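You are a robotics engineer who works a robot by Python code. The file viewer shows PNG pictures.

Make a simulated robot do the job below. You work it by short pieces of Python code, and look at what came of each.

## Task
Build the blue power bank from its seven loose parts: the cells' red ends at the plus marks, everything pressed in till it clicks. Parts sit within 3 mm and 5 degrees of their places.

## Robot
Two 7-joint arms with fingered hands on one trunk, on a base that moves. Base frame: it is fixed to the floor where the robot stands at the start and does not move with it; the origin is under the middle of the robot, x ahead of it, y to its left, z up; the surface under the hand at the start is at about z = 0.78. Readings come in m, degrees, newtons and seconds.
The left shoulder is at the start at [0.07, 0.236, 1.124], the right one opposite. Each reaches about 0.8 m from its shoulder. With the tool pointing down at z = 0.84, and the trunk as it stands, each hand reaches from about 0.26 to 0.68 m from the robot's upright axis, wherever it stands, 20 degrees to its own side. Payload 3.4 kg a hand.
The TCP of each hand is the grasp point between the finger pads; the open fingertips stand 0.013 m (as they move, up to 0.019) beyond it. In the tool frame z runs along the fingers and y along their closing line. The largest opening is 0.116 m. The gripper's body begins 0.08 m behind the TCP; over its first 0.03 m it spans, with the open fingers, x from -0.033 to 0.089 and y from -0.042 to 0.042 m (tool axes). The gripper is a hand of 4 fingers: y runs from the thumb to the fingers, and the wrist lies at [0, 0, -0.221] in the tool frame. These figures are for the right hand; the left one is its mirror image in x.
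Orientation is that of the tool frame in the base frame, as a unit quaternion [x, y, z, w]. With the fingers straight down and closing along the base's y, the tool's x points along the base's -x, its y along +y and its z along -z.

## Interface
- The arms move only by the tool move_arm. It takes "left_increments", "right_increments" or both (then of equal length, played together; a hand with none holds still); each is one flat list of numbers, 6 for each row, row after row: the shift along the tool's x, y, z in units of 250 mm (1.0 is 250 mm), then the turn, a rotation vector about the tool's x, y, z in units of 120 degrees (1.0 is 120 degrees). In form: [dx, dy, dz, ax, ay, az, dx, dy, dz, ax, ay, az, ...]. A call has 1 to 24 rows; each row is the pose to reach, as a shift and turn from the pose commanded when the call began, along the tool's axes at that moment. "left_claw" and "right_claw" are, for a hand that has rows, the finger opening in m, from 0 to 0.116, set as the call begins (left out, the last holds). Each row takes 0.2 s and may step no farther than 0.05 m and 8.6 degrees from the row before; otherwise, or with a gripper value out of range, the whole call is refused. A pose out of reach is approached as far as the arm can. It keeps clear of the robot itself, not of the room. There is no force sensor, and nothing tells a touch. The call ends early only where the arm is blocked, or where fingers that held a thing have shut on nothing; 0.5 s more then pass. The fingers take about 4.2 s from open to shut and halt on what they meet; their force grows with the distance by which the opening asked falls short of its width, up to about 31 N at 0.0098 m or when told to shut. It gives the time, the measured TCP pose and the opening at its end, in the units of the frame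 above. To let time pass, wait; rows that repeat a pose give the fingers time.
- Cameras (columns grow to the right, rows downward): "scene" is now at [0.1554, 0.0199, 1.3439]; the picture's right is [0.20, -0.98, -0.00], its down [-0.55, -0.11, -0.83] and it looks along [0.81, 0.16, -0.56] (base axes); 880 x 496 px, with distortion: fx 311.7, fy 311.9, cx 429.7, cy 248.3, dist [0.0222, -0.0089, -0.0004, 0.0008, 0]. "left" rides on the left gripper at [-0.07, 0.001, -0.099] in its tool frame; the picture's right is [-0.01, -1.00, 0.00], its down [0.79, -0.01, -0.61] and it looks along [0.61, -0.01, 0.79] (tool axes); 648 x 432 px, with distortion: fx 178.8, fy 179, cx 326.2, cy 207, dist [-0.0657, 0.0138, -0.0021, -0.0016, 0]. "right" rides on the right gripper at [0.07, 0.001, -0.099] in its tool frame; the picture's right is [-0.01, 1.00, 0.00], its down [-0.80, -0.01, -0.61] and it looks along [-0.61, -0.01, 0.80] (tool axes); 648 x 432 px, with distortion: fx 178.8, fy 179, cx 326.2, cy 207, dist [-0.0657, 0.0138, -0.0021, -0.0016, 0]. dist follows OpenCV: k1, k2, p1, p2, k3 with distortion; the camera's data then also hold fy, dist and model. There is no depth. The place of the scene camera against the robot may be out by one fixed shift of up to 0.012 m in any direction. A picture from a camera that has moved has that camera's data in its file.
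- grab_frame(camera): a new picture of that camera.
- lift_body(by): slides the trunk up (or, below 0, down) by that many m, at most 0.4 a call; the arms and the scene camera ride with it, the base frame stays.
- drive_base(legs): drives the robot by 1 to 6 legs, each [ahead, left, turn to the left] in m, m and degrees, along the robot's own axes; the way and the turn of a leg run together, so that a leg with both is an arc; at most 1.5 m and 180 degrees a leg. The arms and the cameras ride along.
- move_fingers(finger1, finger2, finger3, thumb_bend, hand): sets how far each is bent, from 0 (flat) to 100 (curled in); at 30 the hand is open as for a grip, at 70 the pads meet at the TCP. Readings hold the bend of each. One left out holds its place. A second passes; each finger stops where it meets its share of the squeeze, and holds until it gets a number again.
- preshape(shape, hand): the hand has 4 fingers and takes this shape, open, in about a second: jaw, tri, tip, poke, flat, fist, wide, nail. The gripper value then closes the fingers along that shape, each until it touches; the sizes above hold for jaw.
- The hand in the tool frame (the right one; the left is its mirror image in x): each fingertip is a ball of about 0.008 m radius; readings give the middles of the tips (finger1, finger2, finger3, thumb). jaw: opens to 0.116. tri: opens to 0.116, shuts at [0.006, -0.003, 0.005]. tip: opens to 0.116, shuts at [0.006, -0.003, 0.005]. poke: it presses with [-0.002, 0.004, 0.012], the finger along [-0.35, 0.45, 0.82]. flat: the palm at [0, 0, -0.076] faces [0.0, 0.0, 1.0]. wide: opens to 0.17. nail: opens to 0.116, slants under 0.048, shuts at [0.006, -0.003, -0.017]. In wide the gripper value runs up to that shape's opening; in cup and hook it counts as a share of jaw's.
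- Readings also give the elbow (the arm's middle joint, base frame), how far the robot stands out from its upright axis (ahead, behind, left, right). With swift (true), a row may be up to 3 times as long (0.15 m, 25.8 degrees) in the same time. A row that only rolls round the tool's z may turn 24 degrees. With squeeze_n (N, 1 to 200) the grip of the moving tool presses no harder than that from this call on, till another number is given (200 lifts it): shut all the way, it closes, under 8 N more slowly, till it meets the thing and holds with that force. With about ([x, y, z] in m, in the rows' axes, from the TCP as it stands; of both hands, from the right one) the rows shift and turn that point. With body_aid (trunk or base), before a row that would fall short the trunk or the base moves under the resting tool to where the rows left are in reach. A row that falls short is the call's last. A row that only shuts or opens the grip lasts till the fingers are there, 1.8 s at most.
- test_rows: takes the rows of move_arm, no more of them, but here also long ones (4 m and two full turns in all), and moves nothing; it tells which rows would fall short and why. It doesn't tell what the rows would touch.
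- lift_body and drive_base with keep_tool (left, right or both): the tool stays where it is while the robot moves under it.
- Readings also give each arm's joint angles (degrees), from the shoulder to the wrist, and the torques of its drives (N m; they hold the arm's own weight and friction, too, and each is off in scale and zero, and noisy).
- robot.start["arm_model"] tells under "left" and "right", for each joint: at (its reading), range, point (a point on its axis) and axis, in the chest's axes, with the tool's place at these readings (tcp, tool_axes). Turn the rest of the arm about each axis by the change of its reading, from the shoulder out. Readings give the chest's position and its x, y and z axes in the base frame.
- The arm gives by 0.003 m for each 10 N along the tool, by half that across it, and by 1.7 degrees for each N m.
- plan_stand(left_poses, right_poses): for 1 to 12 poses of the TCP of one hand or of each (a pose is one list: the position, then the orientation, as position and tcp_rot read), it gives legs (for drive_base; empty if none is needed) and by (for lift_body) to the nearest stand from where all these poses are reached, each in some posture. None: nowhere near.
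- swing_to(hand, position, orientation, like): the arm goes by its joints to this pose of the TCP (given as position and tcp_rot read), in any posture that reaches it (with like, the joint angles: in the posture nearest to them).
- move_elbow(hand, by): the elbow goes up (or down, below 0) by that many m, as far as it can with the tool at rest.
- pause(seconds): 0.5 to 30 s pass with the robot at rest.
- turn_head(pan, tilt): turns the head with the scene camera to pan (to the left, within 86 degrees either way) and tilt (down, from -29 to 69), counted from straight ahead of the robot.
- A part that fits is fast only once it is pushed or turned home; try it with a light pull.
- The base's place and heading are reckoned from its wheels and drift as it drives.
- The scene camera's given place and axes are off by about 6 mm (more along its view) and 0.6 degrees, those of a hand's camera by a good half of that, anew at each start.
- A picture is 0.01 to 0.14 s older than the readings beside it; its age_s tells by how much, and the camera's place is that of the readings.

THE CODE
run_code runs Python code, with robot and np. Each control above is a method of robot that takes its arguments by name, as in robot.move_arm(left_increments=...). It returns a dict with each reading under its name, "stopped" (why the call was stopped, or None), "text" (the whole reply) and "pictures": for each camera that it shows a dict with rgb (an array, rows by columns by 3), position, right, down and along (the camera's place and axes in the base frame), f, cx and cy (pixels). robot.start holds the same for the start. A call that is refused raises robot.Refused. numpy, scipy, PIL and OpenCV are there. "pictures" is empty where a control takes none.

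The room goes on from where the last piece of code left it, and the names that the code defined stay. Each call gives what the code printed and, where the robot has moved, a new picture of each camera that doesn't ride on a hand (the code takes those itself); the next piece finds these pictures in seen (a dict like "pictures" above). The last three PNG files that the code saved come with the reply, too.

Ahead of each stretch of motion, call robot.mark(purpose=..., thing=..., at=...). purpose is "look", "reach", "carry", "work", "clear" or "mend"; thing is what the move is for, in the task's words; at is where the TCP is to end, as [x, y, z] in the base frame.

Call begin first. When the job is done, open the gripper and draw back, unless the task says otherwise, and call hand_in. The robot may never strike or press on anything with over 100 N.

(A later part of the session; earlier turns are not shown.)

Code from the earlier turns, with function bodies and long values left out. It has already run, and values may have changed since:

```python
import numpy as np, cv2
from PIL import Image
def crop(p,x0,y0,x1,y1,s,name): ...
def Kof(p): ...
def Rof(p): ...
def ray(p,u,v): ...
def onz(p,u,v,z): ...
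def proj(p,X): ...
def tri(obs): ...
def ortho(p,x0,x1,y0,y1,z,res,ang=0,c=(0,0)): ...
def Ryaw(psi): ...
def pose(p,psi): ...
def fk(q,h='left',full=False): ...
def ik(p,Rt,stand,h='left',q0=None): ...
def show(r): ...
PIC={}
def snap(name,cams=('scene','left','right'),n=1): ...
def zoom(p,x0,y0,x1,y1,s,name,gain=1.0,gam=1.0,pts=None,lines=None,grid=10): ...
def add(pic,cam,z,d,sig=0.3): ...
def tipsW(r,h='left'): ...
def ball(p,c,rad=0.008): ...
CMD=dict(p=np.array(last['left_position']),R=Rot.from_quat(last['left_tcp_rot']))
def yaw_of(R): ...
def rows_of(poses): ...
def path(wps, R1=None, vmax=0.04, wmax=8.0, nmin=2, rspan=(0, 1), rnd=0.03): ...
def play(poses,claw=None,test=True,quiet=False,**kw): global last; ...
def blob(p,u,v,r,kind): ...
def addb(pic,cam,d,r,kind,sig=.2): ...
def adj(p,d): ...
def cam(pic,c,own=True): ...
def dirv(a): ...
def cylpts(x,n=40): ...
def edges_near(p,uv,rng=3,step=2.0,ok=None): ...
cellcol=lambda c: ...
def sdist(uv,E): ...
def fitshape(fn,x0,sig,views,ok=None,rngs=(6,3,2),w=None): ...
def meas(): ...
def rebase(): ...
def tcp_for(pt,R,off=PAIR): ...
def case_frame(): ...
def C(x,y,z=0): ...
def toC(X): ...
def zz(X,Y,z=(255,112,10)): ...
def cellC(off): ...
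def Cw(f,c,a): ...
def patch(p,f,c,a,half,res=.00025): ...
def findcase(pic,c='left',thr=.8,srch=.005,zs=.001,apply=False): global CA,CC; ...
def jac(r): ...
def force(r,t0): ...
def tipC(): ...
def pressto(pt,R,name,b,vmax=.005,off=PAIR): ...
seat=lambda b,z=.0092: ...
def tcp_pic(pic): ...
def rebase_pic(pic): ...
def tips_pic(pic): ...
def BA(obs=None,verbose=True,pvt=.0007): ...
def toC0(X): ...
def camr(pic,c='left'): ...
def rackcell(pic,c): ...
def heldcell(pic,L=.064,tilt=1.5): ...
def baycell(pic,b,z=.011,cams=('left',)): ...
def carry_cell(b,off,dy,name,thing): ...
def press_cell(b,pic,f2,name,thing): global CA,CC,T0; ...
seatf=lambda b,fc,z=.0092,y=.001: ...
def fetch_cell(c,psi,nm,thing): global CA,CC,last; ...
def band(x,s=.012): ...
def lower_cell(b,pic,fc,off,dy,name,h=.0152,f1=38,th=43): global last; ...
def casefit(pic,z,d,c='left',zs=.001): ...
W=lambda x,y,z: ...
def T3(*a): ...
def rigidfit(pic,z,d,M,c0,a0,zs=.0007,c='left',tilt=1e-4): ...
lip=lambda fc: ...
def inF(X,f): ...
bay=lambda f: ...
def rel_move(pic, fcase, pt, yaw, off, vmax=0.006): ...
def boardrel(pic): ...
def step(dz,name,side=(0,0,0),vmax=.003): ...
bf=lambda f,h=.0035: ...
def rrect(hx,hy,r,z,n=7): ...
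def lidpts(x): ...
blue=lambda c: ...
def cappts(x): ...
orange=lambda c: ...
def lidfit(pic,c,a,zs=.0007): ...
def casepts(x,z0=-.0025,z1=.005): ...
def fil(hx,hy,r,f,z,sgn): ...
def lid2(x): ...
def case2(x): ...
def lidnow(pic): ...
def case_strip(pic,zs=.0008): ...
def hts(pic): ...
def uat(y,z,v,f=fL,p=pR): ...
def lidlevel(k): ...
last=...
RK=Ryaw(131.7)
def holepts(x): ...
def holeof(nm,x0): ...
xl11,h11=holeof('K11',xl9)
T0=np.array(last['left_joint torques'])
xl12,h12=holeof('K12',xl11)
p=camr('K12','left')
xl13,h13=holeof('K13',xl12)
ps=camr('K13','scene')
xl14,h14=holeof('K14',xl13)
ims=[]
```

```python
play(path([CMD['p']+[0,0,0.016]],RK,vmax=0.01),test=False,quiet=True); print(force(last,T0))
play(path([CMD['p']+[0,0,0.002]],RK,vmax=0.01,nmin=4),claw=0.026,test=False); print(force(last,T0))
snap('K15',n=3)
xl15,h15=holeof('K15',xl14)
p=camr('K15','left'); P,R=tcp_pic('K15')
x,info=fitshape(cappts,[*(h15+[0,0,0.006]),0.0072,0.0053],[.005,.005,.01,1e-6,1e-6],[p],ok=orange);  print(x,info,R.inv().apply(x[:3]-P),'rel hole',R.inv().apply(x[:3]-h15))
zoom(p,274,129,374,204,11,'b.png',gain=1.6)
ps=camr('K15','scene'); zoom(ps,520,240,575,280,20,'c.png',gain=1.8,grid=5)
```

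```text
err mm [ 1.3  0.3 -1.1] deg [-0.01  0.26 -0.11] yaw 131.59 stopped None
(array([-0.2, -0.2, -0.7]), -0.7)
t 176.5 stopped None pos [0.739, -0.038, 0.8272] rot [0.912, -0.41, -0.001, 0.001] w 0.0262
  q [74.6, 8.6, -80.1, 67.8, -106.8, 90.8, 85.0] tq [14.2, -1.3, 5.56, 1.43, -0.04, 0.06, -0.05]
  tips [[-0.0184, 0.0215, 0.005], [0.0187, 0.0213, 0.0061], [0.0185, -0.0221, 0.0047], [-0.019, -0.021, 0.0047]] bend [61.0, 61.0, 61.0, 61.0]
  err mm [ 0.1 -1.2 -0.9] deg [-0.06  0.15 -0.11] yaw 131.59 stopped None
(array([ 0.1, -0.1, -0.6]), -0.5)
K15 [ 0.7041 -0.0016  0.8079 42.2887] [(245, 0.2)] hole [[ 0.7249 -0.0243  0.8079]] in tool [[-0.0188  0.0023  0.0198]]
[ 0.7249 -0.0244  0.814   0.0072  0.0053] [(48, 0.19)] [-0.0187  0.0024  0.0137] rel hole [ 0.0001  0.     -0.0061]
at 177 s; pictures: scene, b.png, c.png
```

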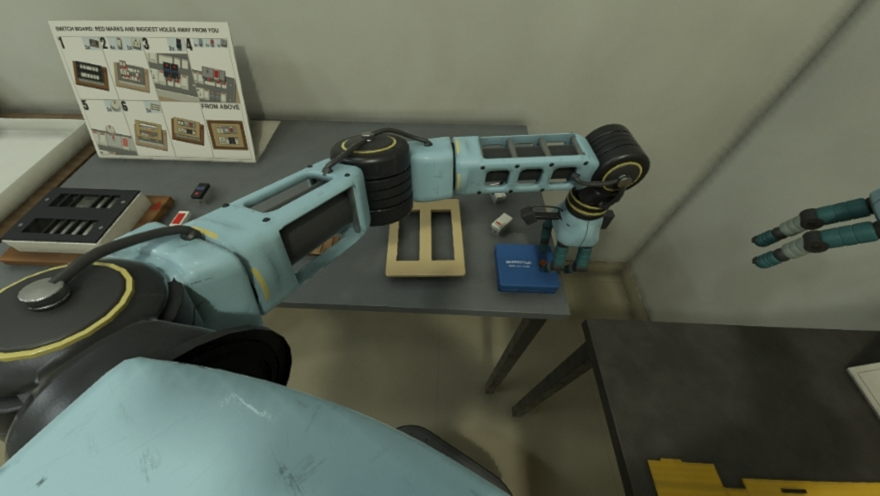

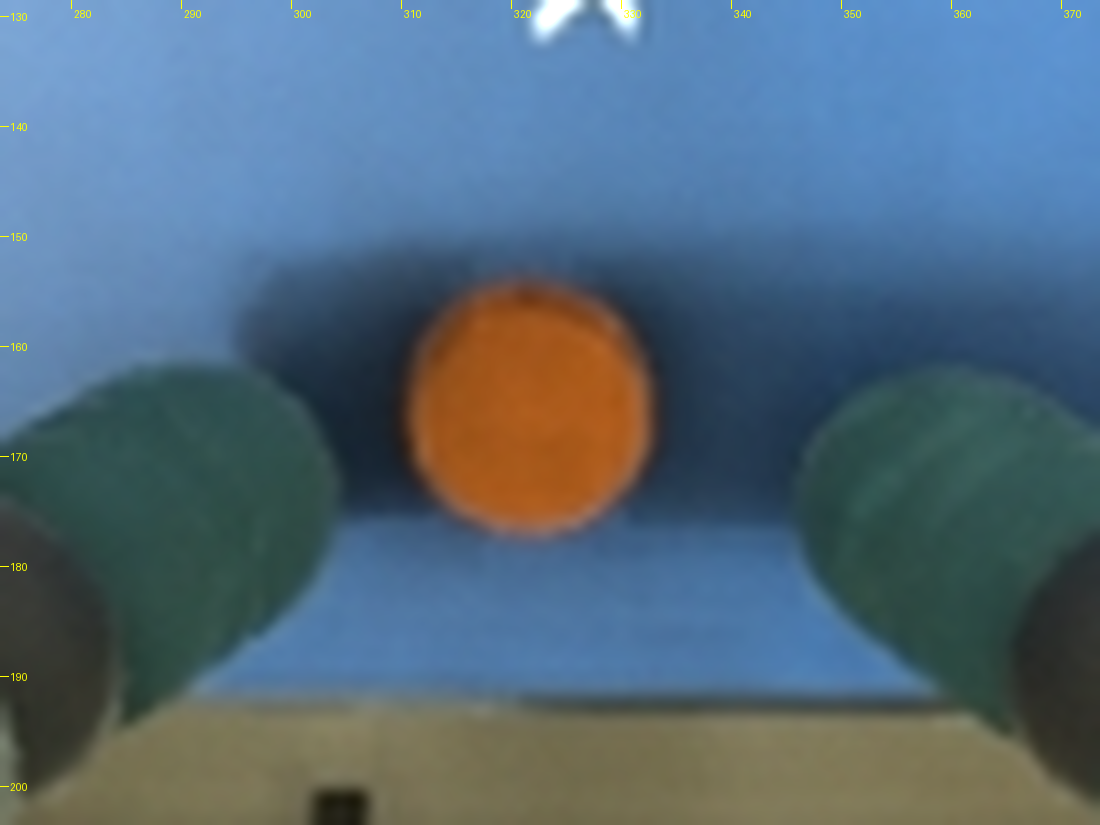

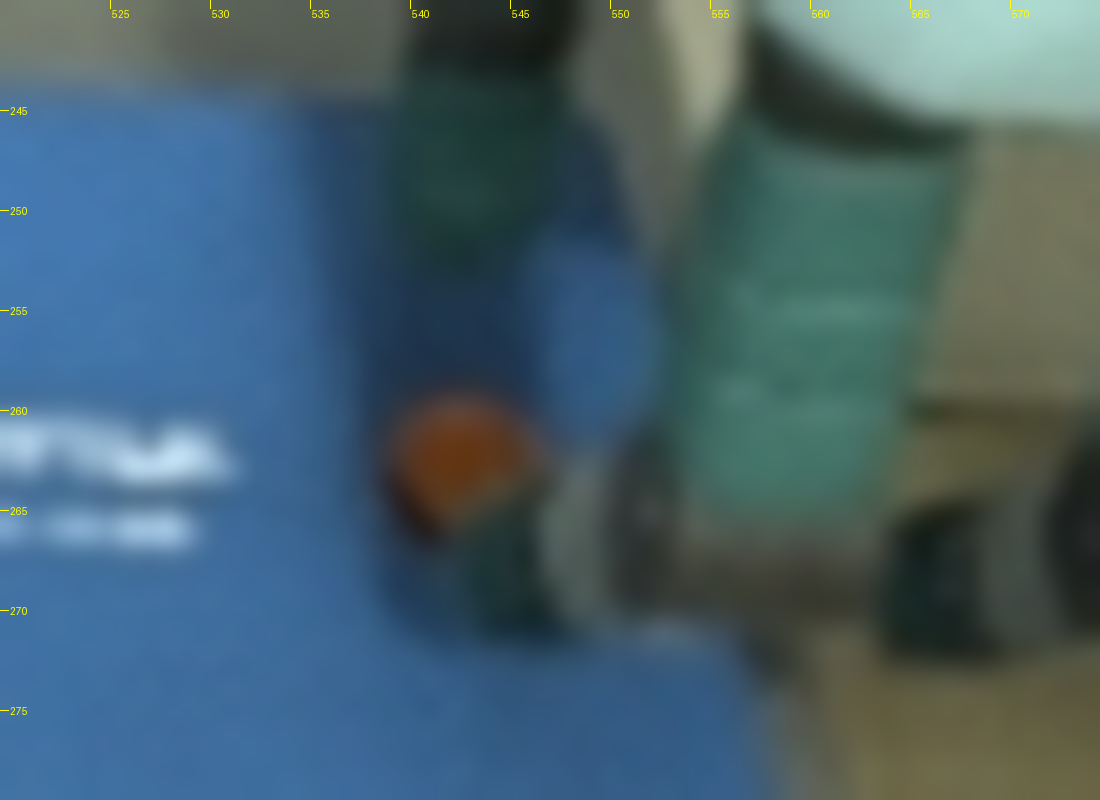

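```python
rebase_pic('K15')
tg=CMD['p']+RK.apply([0.0,0.0015,0.0072])
robot.mark(purpose='work',thing='button',at=[float(a) for a in tg])
play(path([tg],RK,vmax=0.004),test=False,quiet=True); print(force(last,T0))
play([(CMD['p'],CMD['R'])]*2,claw=0.0,test=False,squeeze_n=6); print(force(last,T0))
snap('K16',n=3)
xl16,h16=holeof('K16',xl15)
p=camr('K16','left'); P,R=tcp_pic('K16')
zoom(p,274,129,374,204,11,'b.png',gain=1.6,lines=cappts([*(h16+[0,0,0.0061]),0.0072,0.0053]))
```

```text
err mm [ 0.1 -0.   0.1] deg [-0.06  0.15 -0.11] yaw 131.59 stopped None
(array([-0.3,  0.2,  0.3]), 0.1)
t 179.3 stopped None pos [0.7383, -0.0379, 0.823] rot [0.912, -0.41, -0.002, 0.001] w 0.0005
  q [74.1, 8.5, -80.4, 67.6, -107.1, 90.3, 85.0] tq [12.4, -1.44, 4.76, 1.13, 0.16, 0.03, -0.04]
  tips [[-0.0191, 0.0084, 0.0037], [0.0193, 0.0058, 0.0036], [0.0184, -0.0056, 0.0047], [-0.0191, -0.0062, 0.004]] bend [70.0, 71.0, 71.0, 72.0]
  err mm [ 0.3 -0.1  2.5] deg [-0.01  0.26 -0.11] yaw 131.59 stopped None
(array([0.5, 0.6, 2.7]), 2.7)
K16 [ 0.7043 -0.0018  0.8077 42.1744] [(240, 0.2)] hole [[ 0.7251 -0.0246  0.8077]] in tool [[-0.0183  0.0013  0.0149]]
at 179 s; pictures: scene, b.png
```

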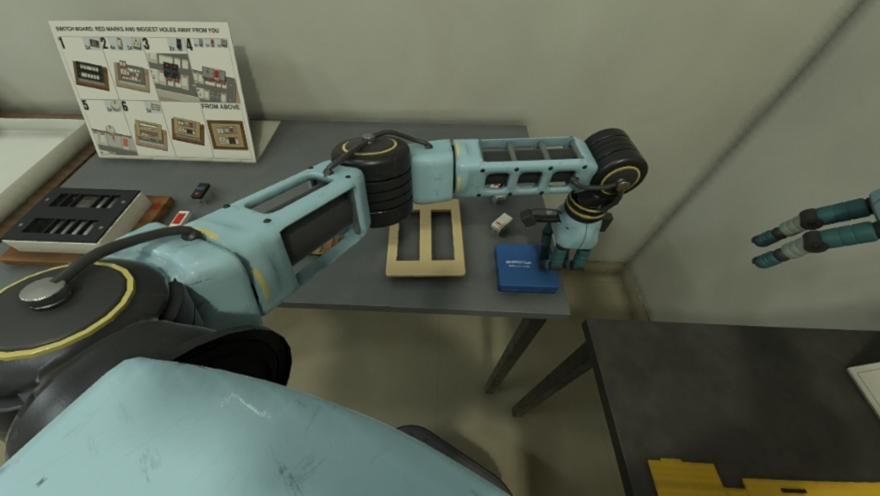

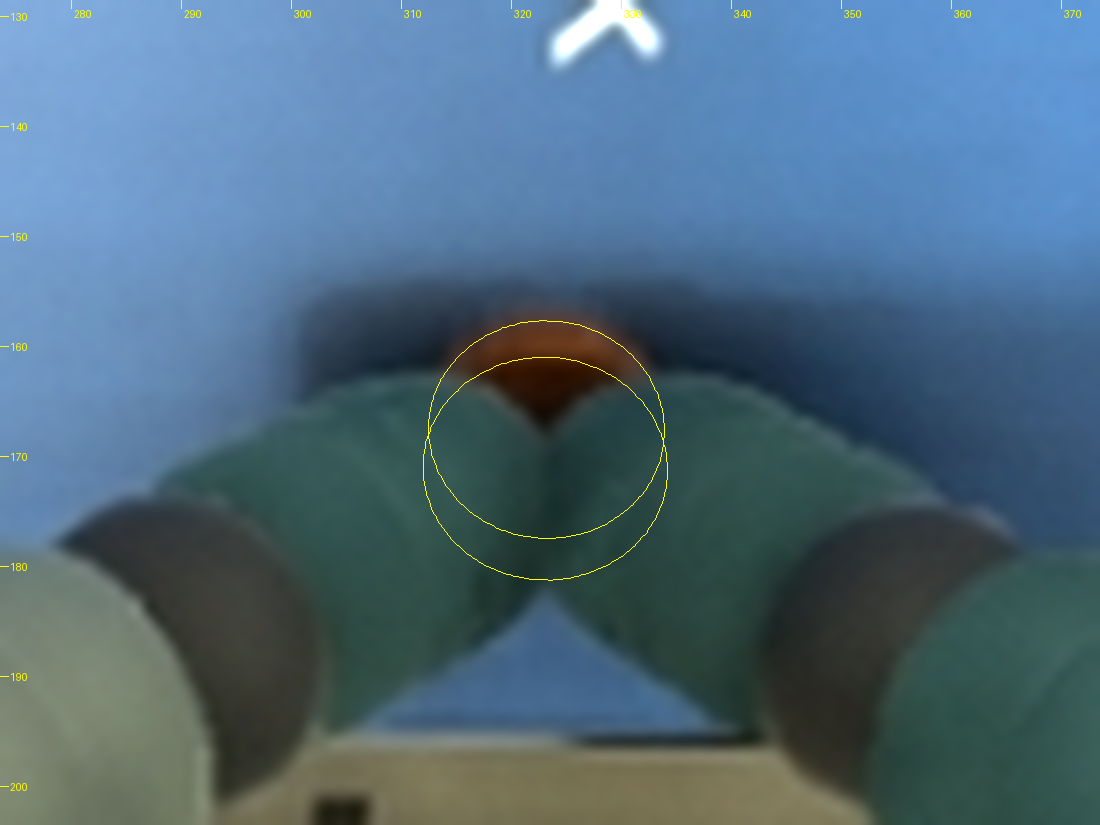

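```python
end=CMD['p']+RK.apply([-0.13,0.0,-0.11])
robot.mark(purpose='clear',thing='blue power bank',at=[float(a) for a in end])
play(path([CMD['p']+[0,0,0.06],end],RK,vmax=0.03,rnd=0.03),claw=0.07,test=True)
snap('K17',n=4)
p=camr('K17','left'); Image.fromarray(p['rgb']).resize((1296,864),Image.LANCZOS).save('t.png')
u,v=proj(p,np.array([xl16[:3]]))[0]
zoom(p,int(u)-60,int(v)-60,int(u)+60,int(v)+40,10,'a.png',gain=1.3)
pr=camr('K17','right'); zoom(pr,470,55,610,165,9,'b.png',gain=1.6)
ps=camr('K17','scene'); zoom(ps,485,232,575,302,14,'c.png',gain=1.5)
```

```text
test: 8 every row is in reach
left fingertips at the last pose, as now bent (base frame): [[0.633, 0.067, 0.927], [0.66, 0.04, 0.927], [0.669, 0.048, 0.927], [0.644, 0.077, 0.927]]
t 181.5 stopped None pos [0.6519, 0.0579, 0.9314] rot [0.912, -0.411, 0.002, 0.0] w 0.07
  q [80.6, 36.4, -73.4, 102.4, -95.5, 102.0, 91.5] tq [12.38, 0.0, 6.56, 0.32, 0.0, 0.12, -0.11]
  tips [[-0.0192, 0.0434, 0.0043], [0.0192, 0.0431, 0.0053], [0.0192, -0.0425, 0.0048], [-0.0196, -0.0424, 0.0048]] bend [46.0, 46.0, 46.0, 46.0]
  err mm [ 0.4 -1.4  0.9] deg [-0.09 -0.21 -0.22] yaw 131.48 stopped None
at 181 s; pictures: scene, a.png, b.png, c.png
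```

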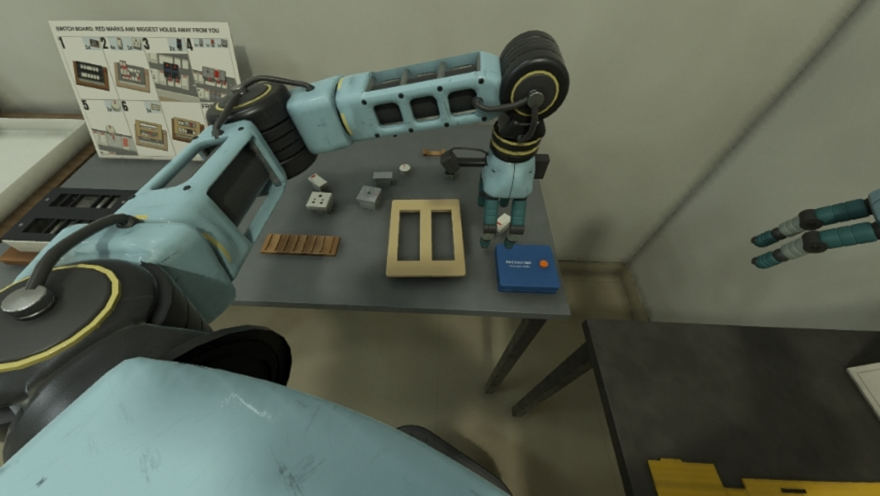

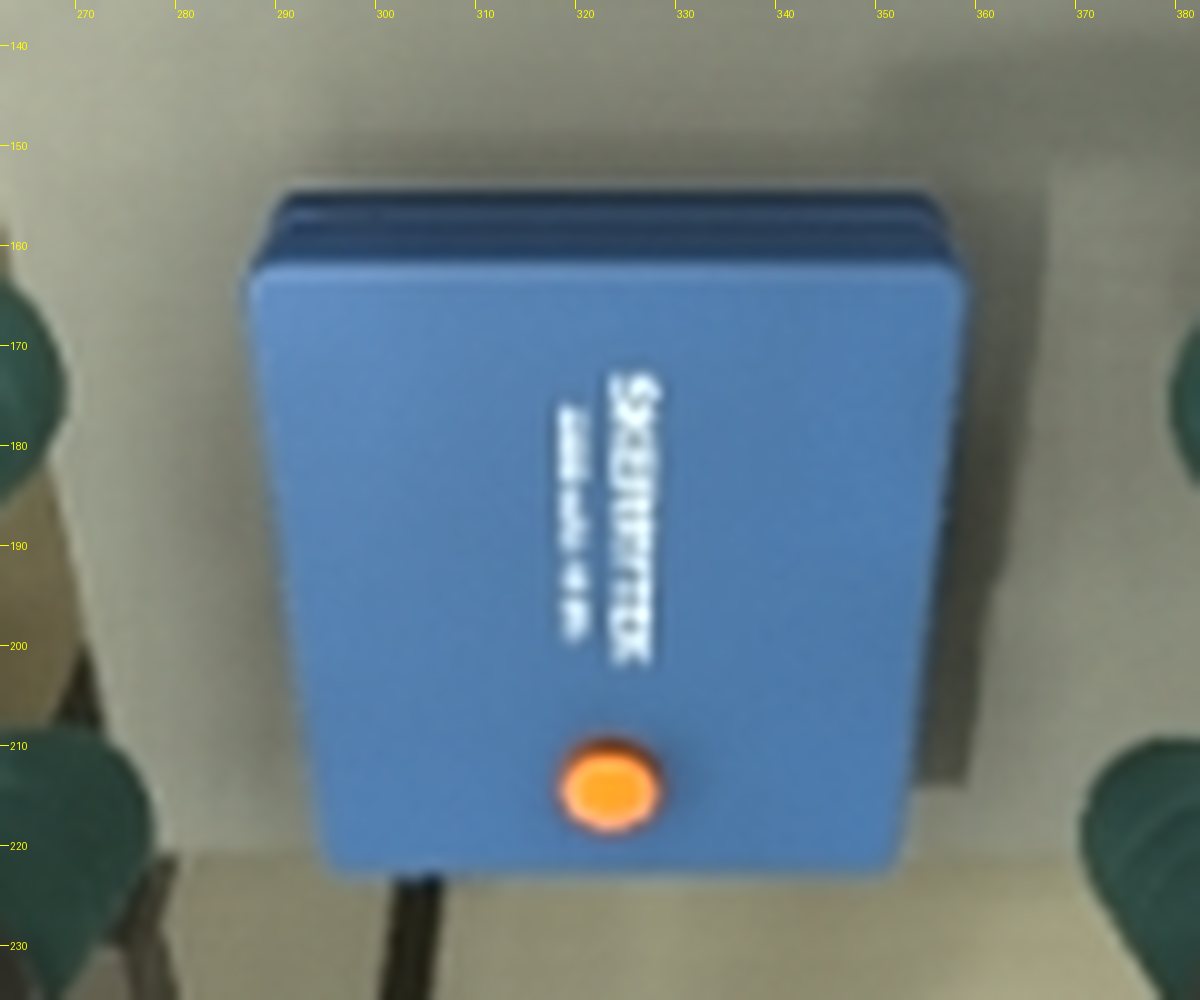

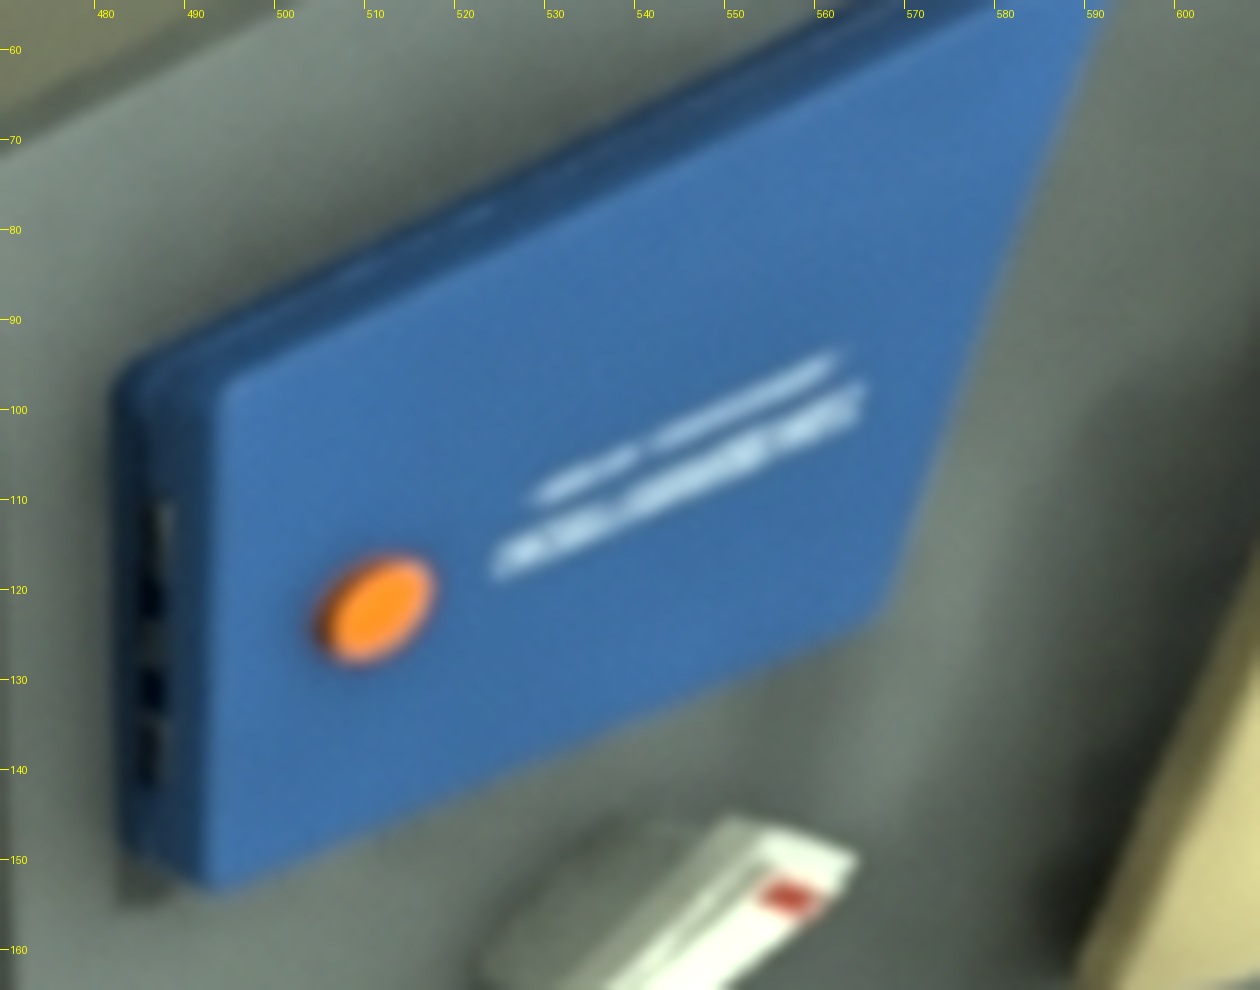

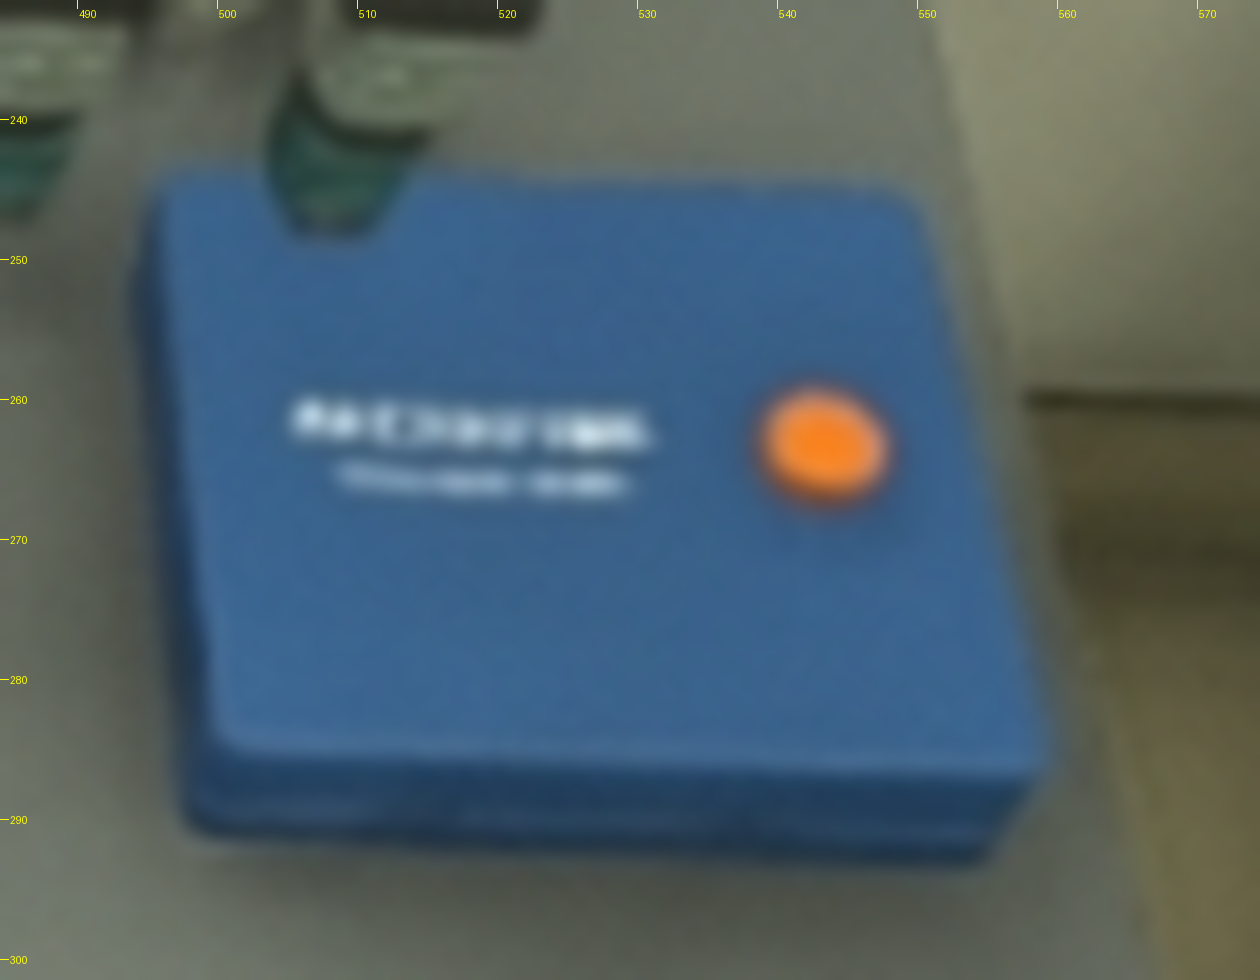

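```python
pr=camr('K17','right'); pr5=camr('K5','right')
hr=onz(pr,509.3,121.4,0.806)
ims=[np.array(zoom(pr5,498,110,524,134,22,'t.png',gain=1.8,grid=5,lines=holepts([*onz(pr5,509.3,121.4,0.806),0.0045]))),
     np.array(zoom(pr,498,110,524,134,22,'t.png',gain=1.5,grid=5,lines=cappts([*(hr+[0,0,0.0048]),0.0072,0.0048])))]
Image.fromarray(np.hstack(ims)).save('a.png')
xl17,h17=holeof('K17',xl16)
p=camr('K17','left')
x,info=fitshape(cappts,[*(h17+[0,0,0.005]),0.0072,0.0048],[1e-6,1e-6,.01,1e-6,1e-6],[p],ok=orange,rngs=(3,2)); print('cap top over lid',x[2]-h17[2],info)
a=PIC['K0']['scene']['rgb'][110:330,230:590]; b=PIC['K17']['scene']['rgb'][110:330,230:590]
Image.fromarray(np.hstack([a,b])).resize((1800,550),Image.LANCZOS).save('b.png')
```

```text
K17 [ 0.7019  0.0015  0.8099 42.3313] [(172, 0.42)] hole [[ 0.7227 -0.0212  0.8099]] in tool [[0.1067 0.0008 0.1209]]
cap top over lid 0.010120652164985033 [(21, 0.76)]
at 181 s; pictures: t.png, a.png, b.png
```

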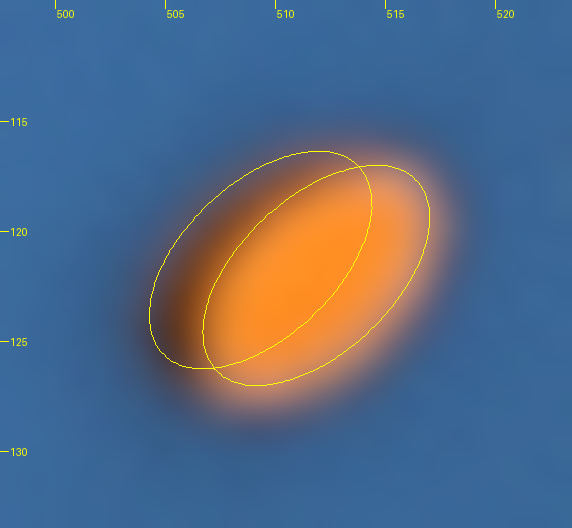

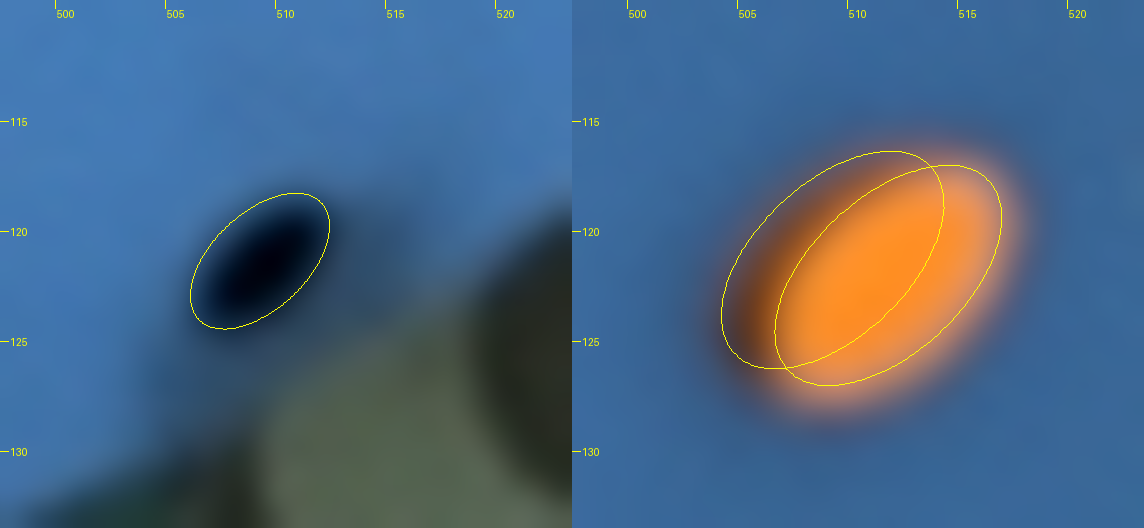

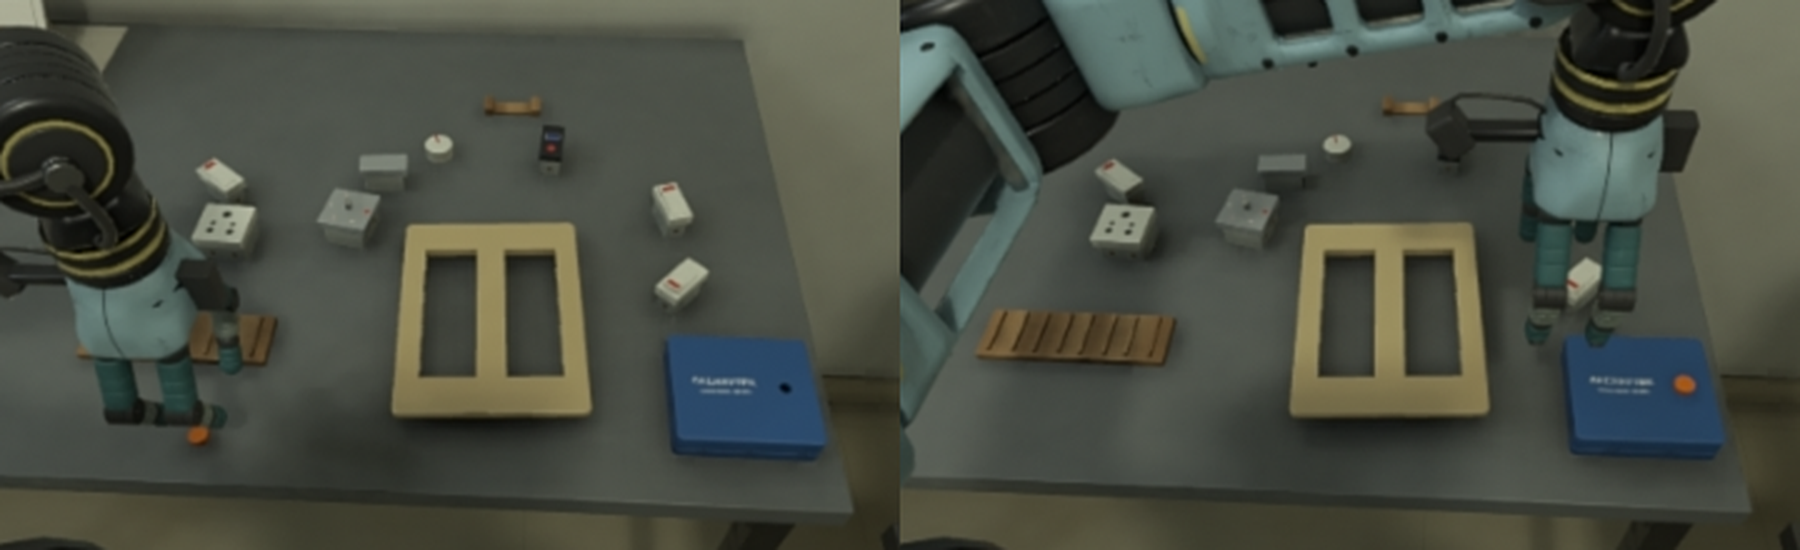

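```python
p=camr('K17','left')
x0=np.array(xl16); x0[6]=0.024
xb,info=fitshape(lid2,x0,[.004,.004,.004,2,1e-6,1e-6,.004,1e-6,1e-6],[p],ok=blue); print(xb,info)
hb=np.ravel(Cw(np.array([0.0001,-0.0308,0]),xb[:3],xb[3]))
x,info=fitshape(cappts,[*(hb+[0,0,0.005]),0.0072,0.0048],[1e-6,1e-6,.01,1e-6,1e-6],[p],ok=orange,rngs=(3,2)); print('cap top over lid',x[2]-hb[2],info)
zoom(p,275,145,370,235,11,'a.png',gain=1.3,lines=lid2(xb)+cappts([*(hb+[0,0,0.005]),0.0072,0.005]))
```

```text
[ 0.7044 -0.0013  0.8075 42.3346  0.0482  0.0548  0.0255  0.0056  0.002 ] [(172, 0.02)]
cap top over lid 0.007012553410526312 [(20, 0.49)]
at 181 s; pictures: a.png
```

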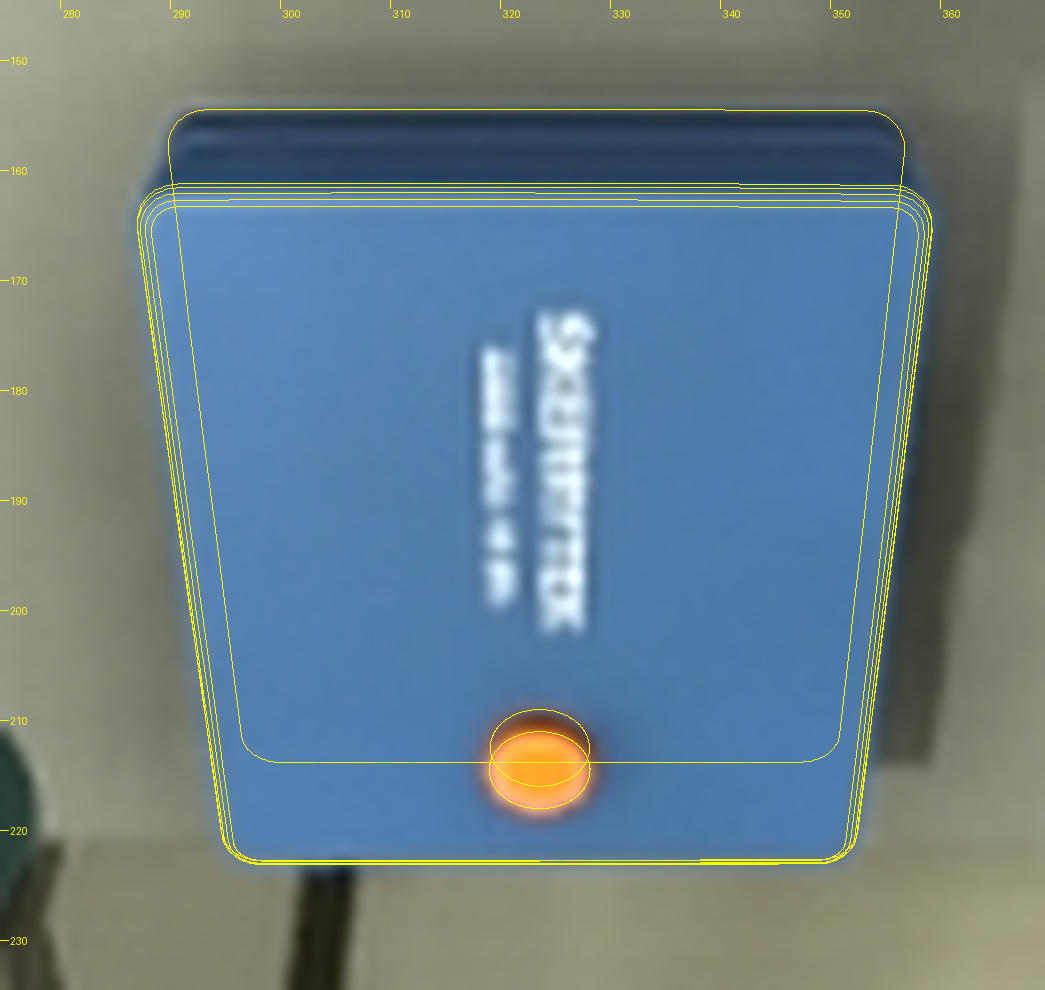

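Request:
hand_in()

```text
Handed in.
```

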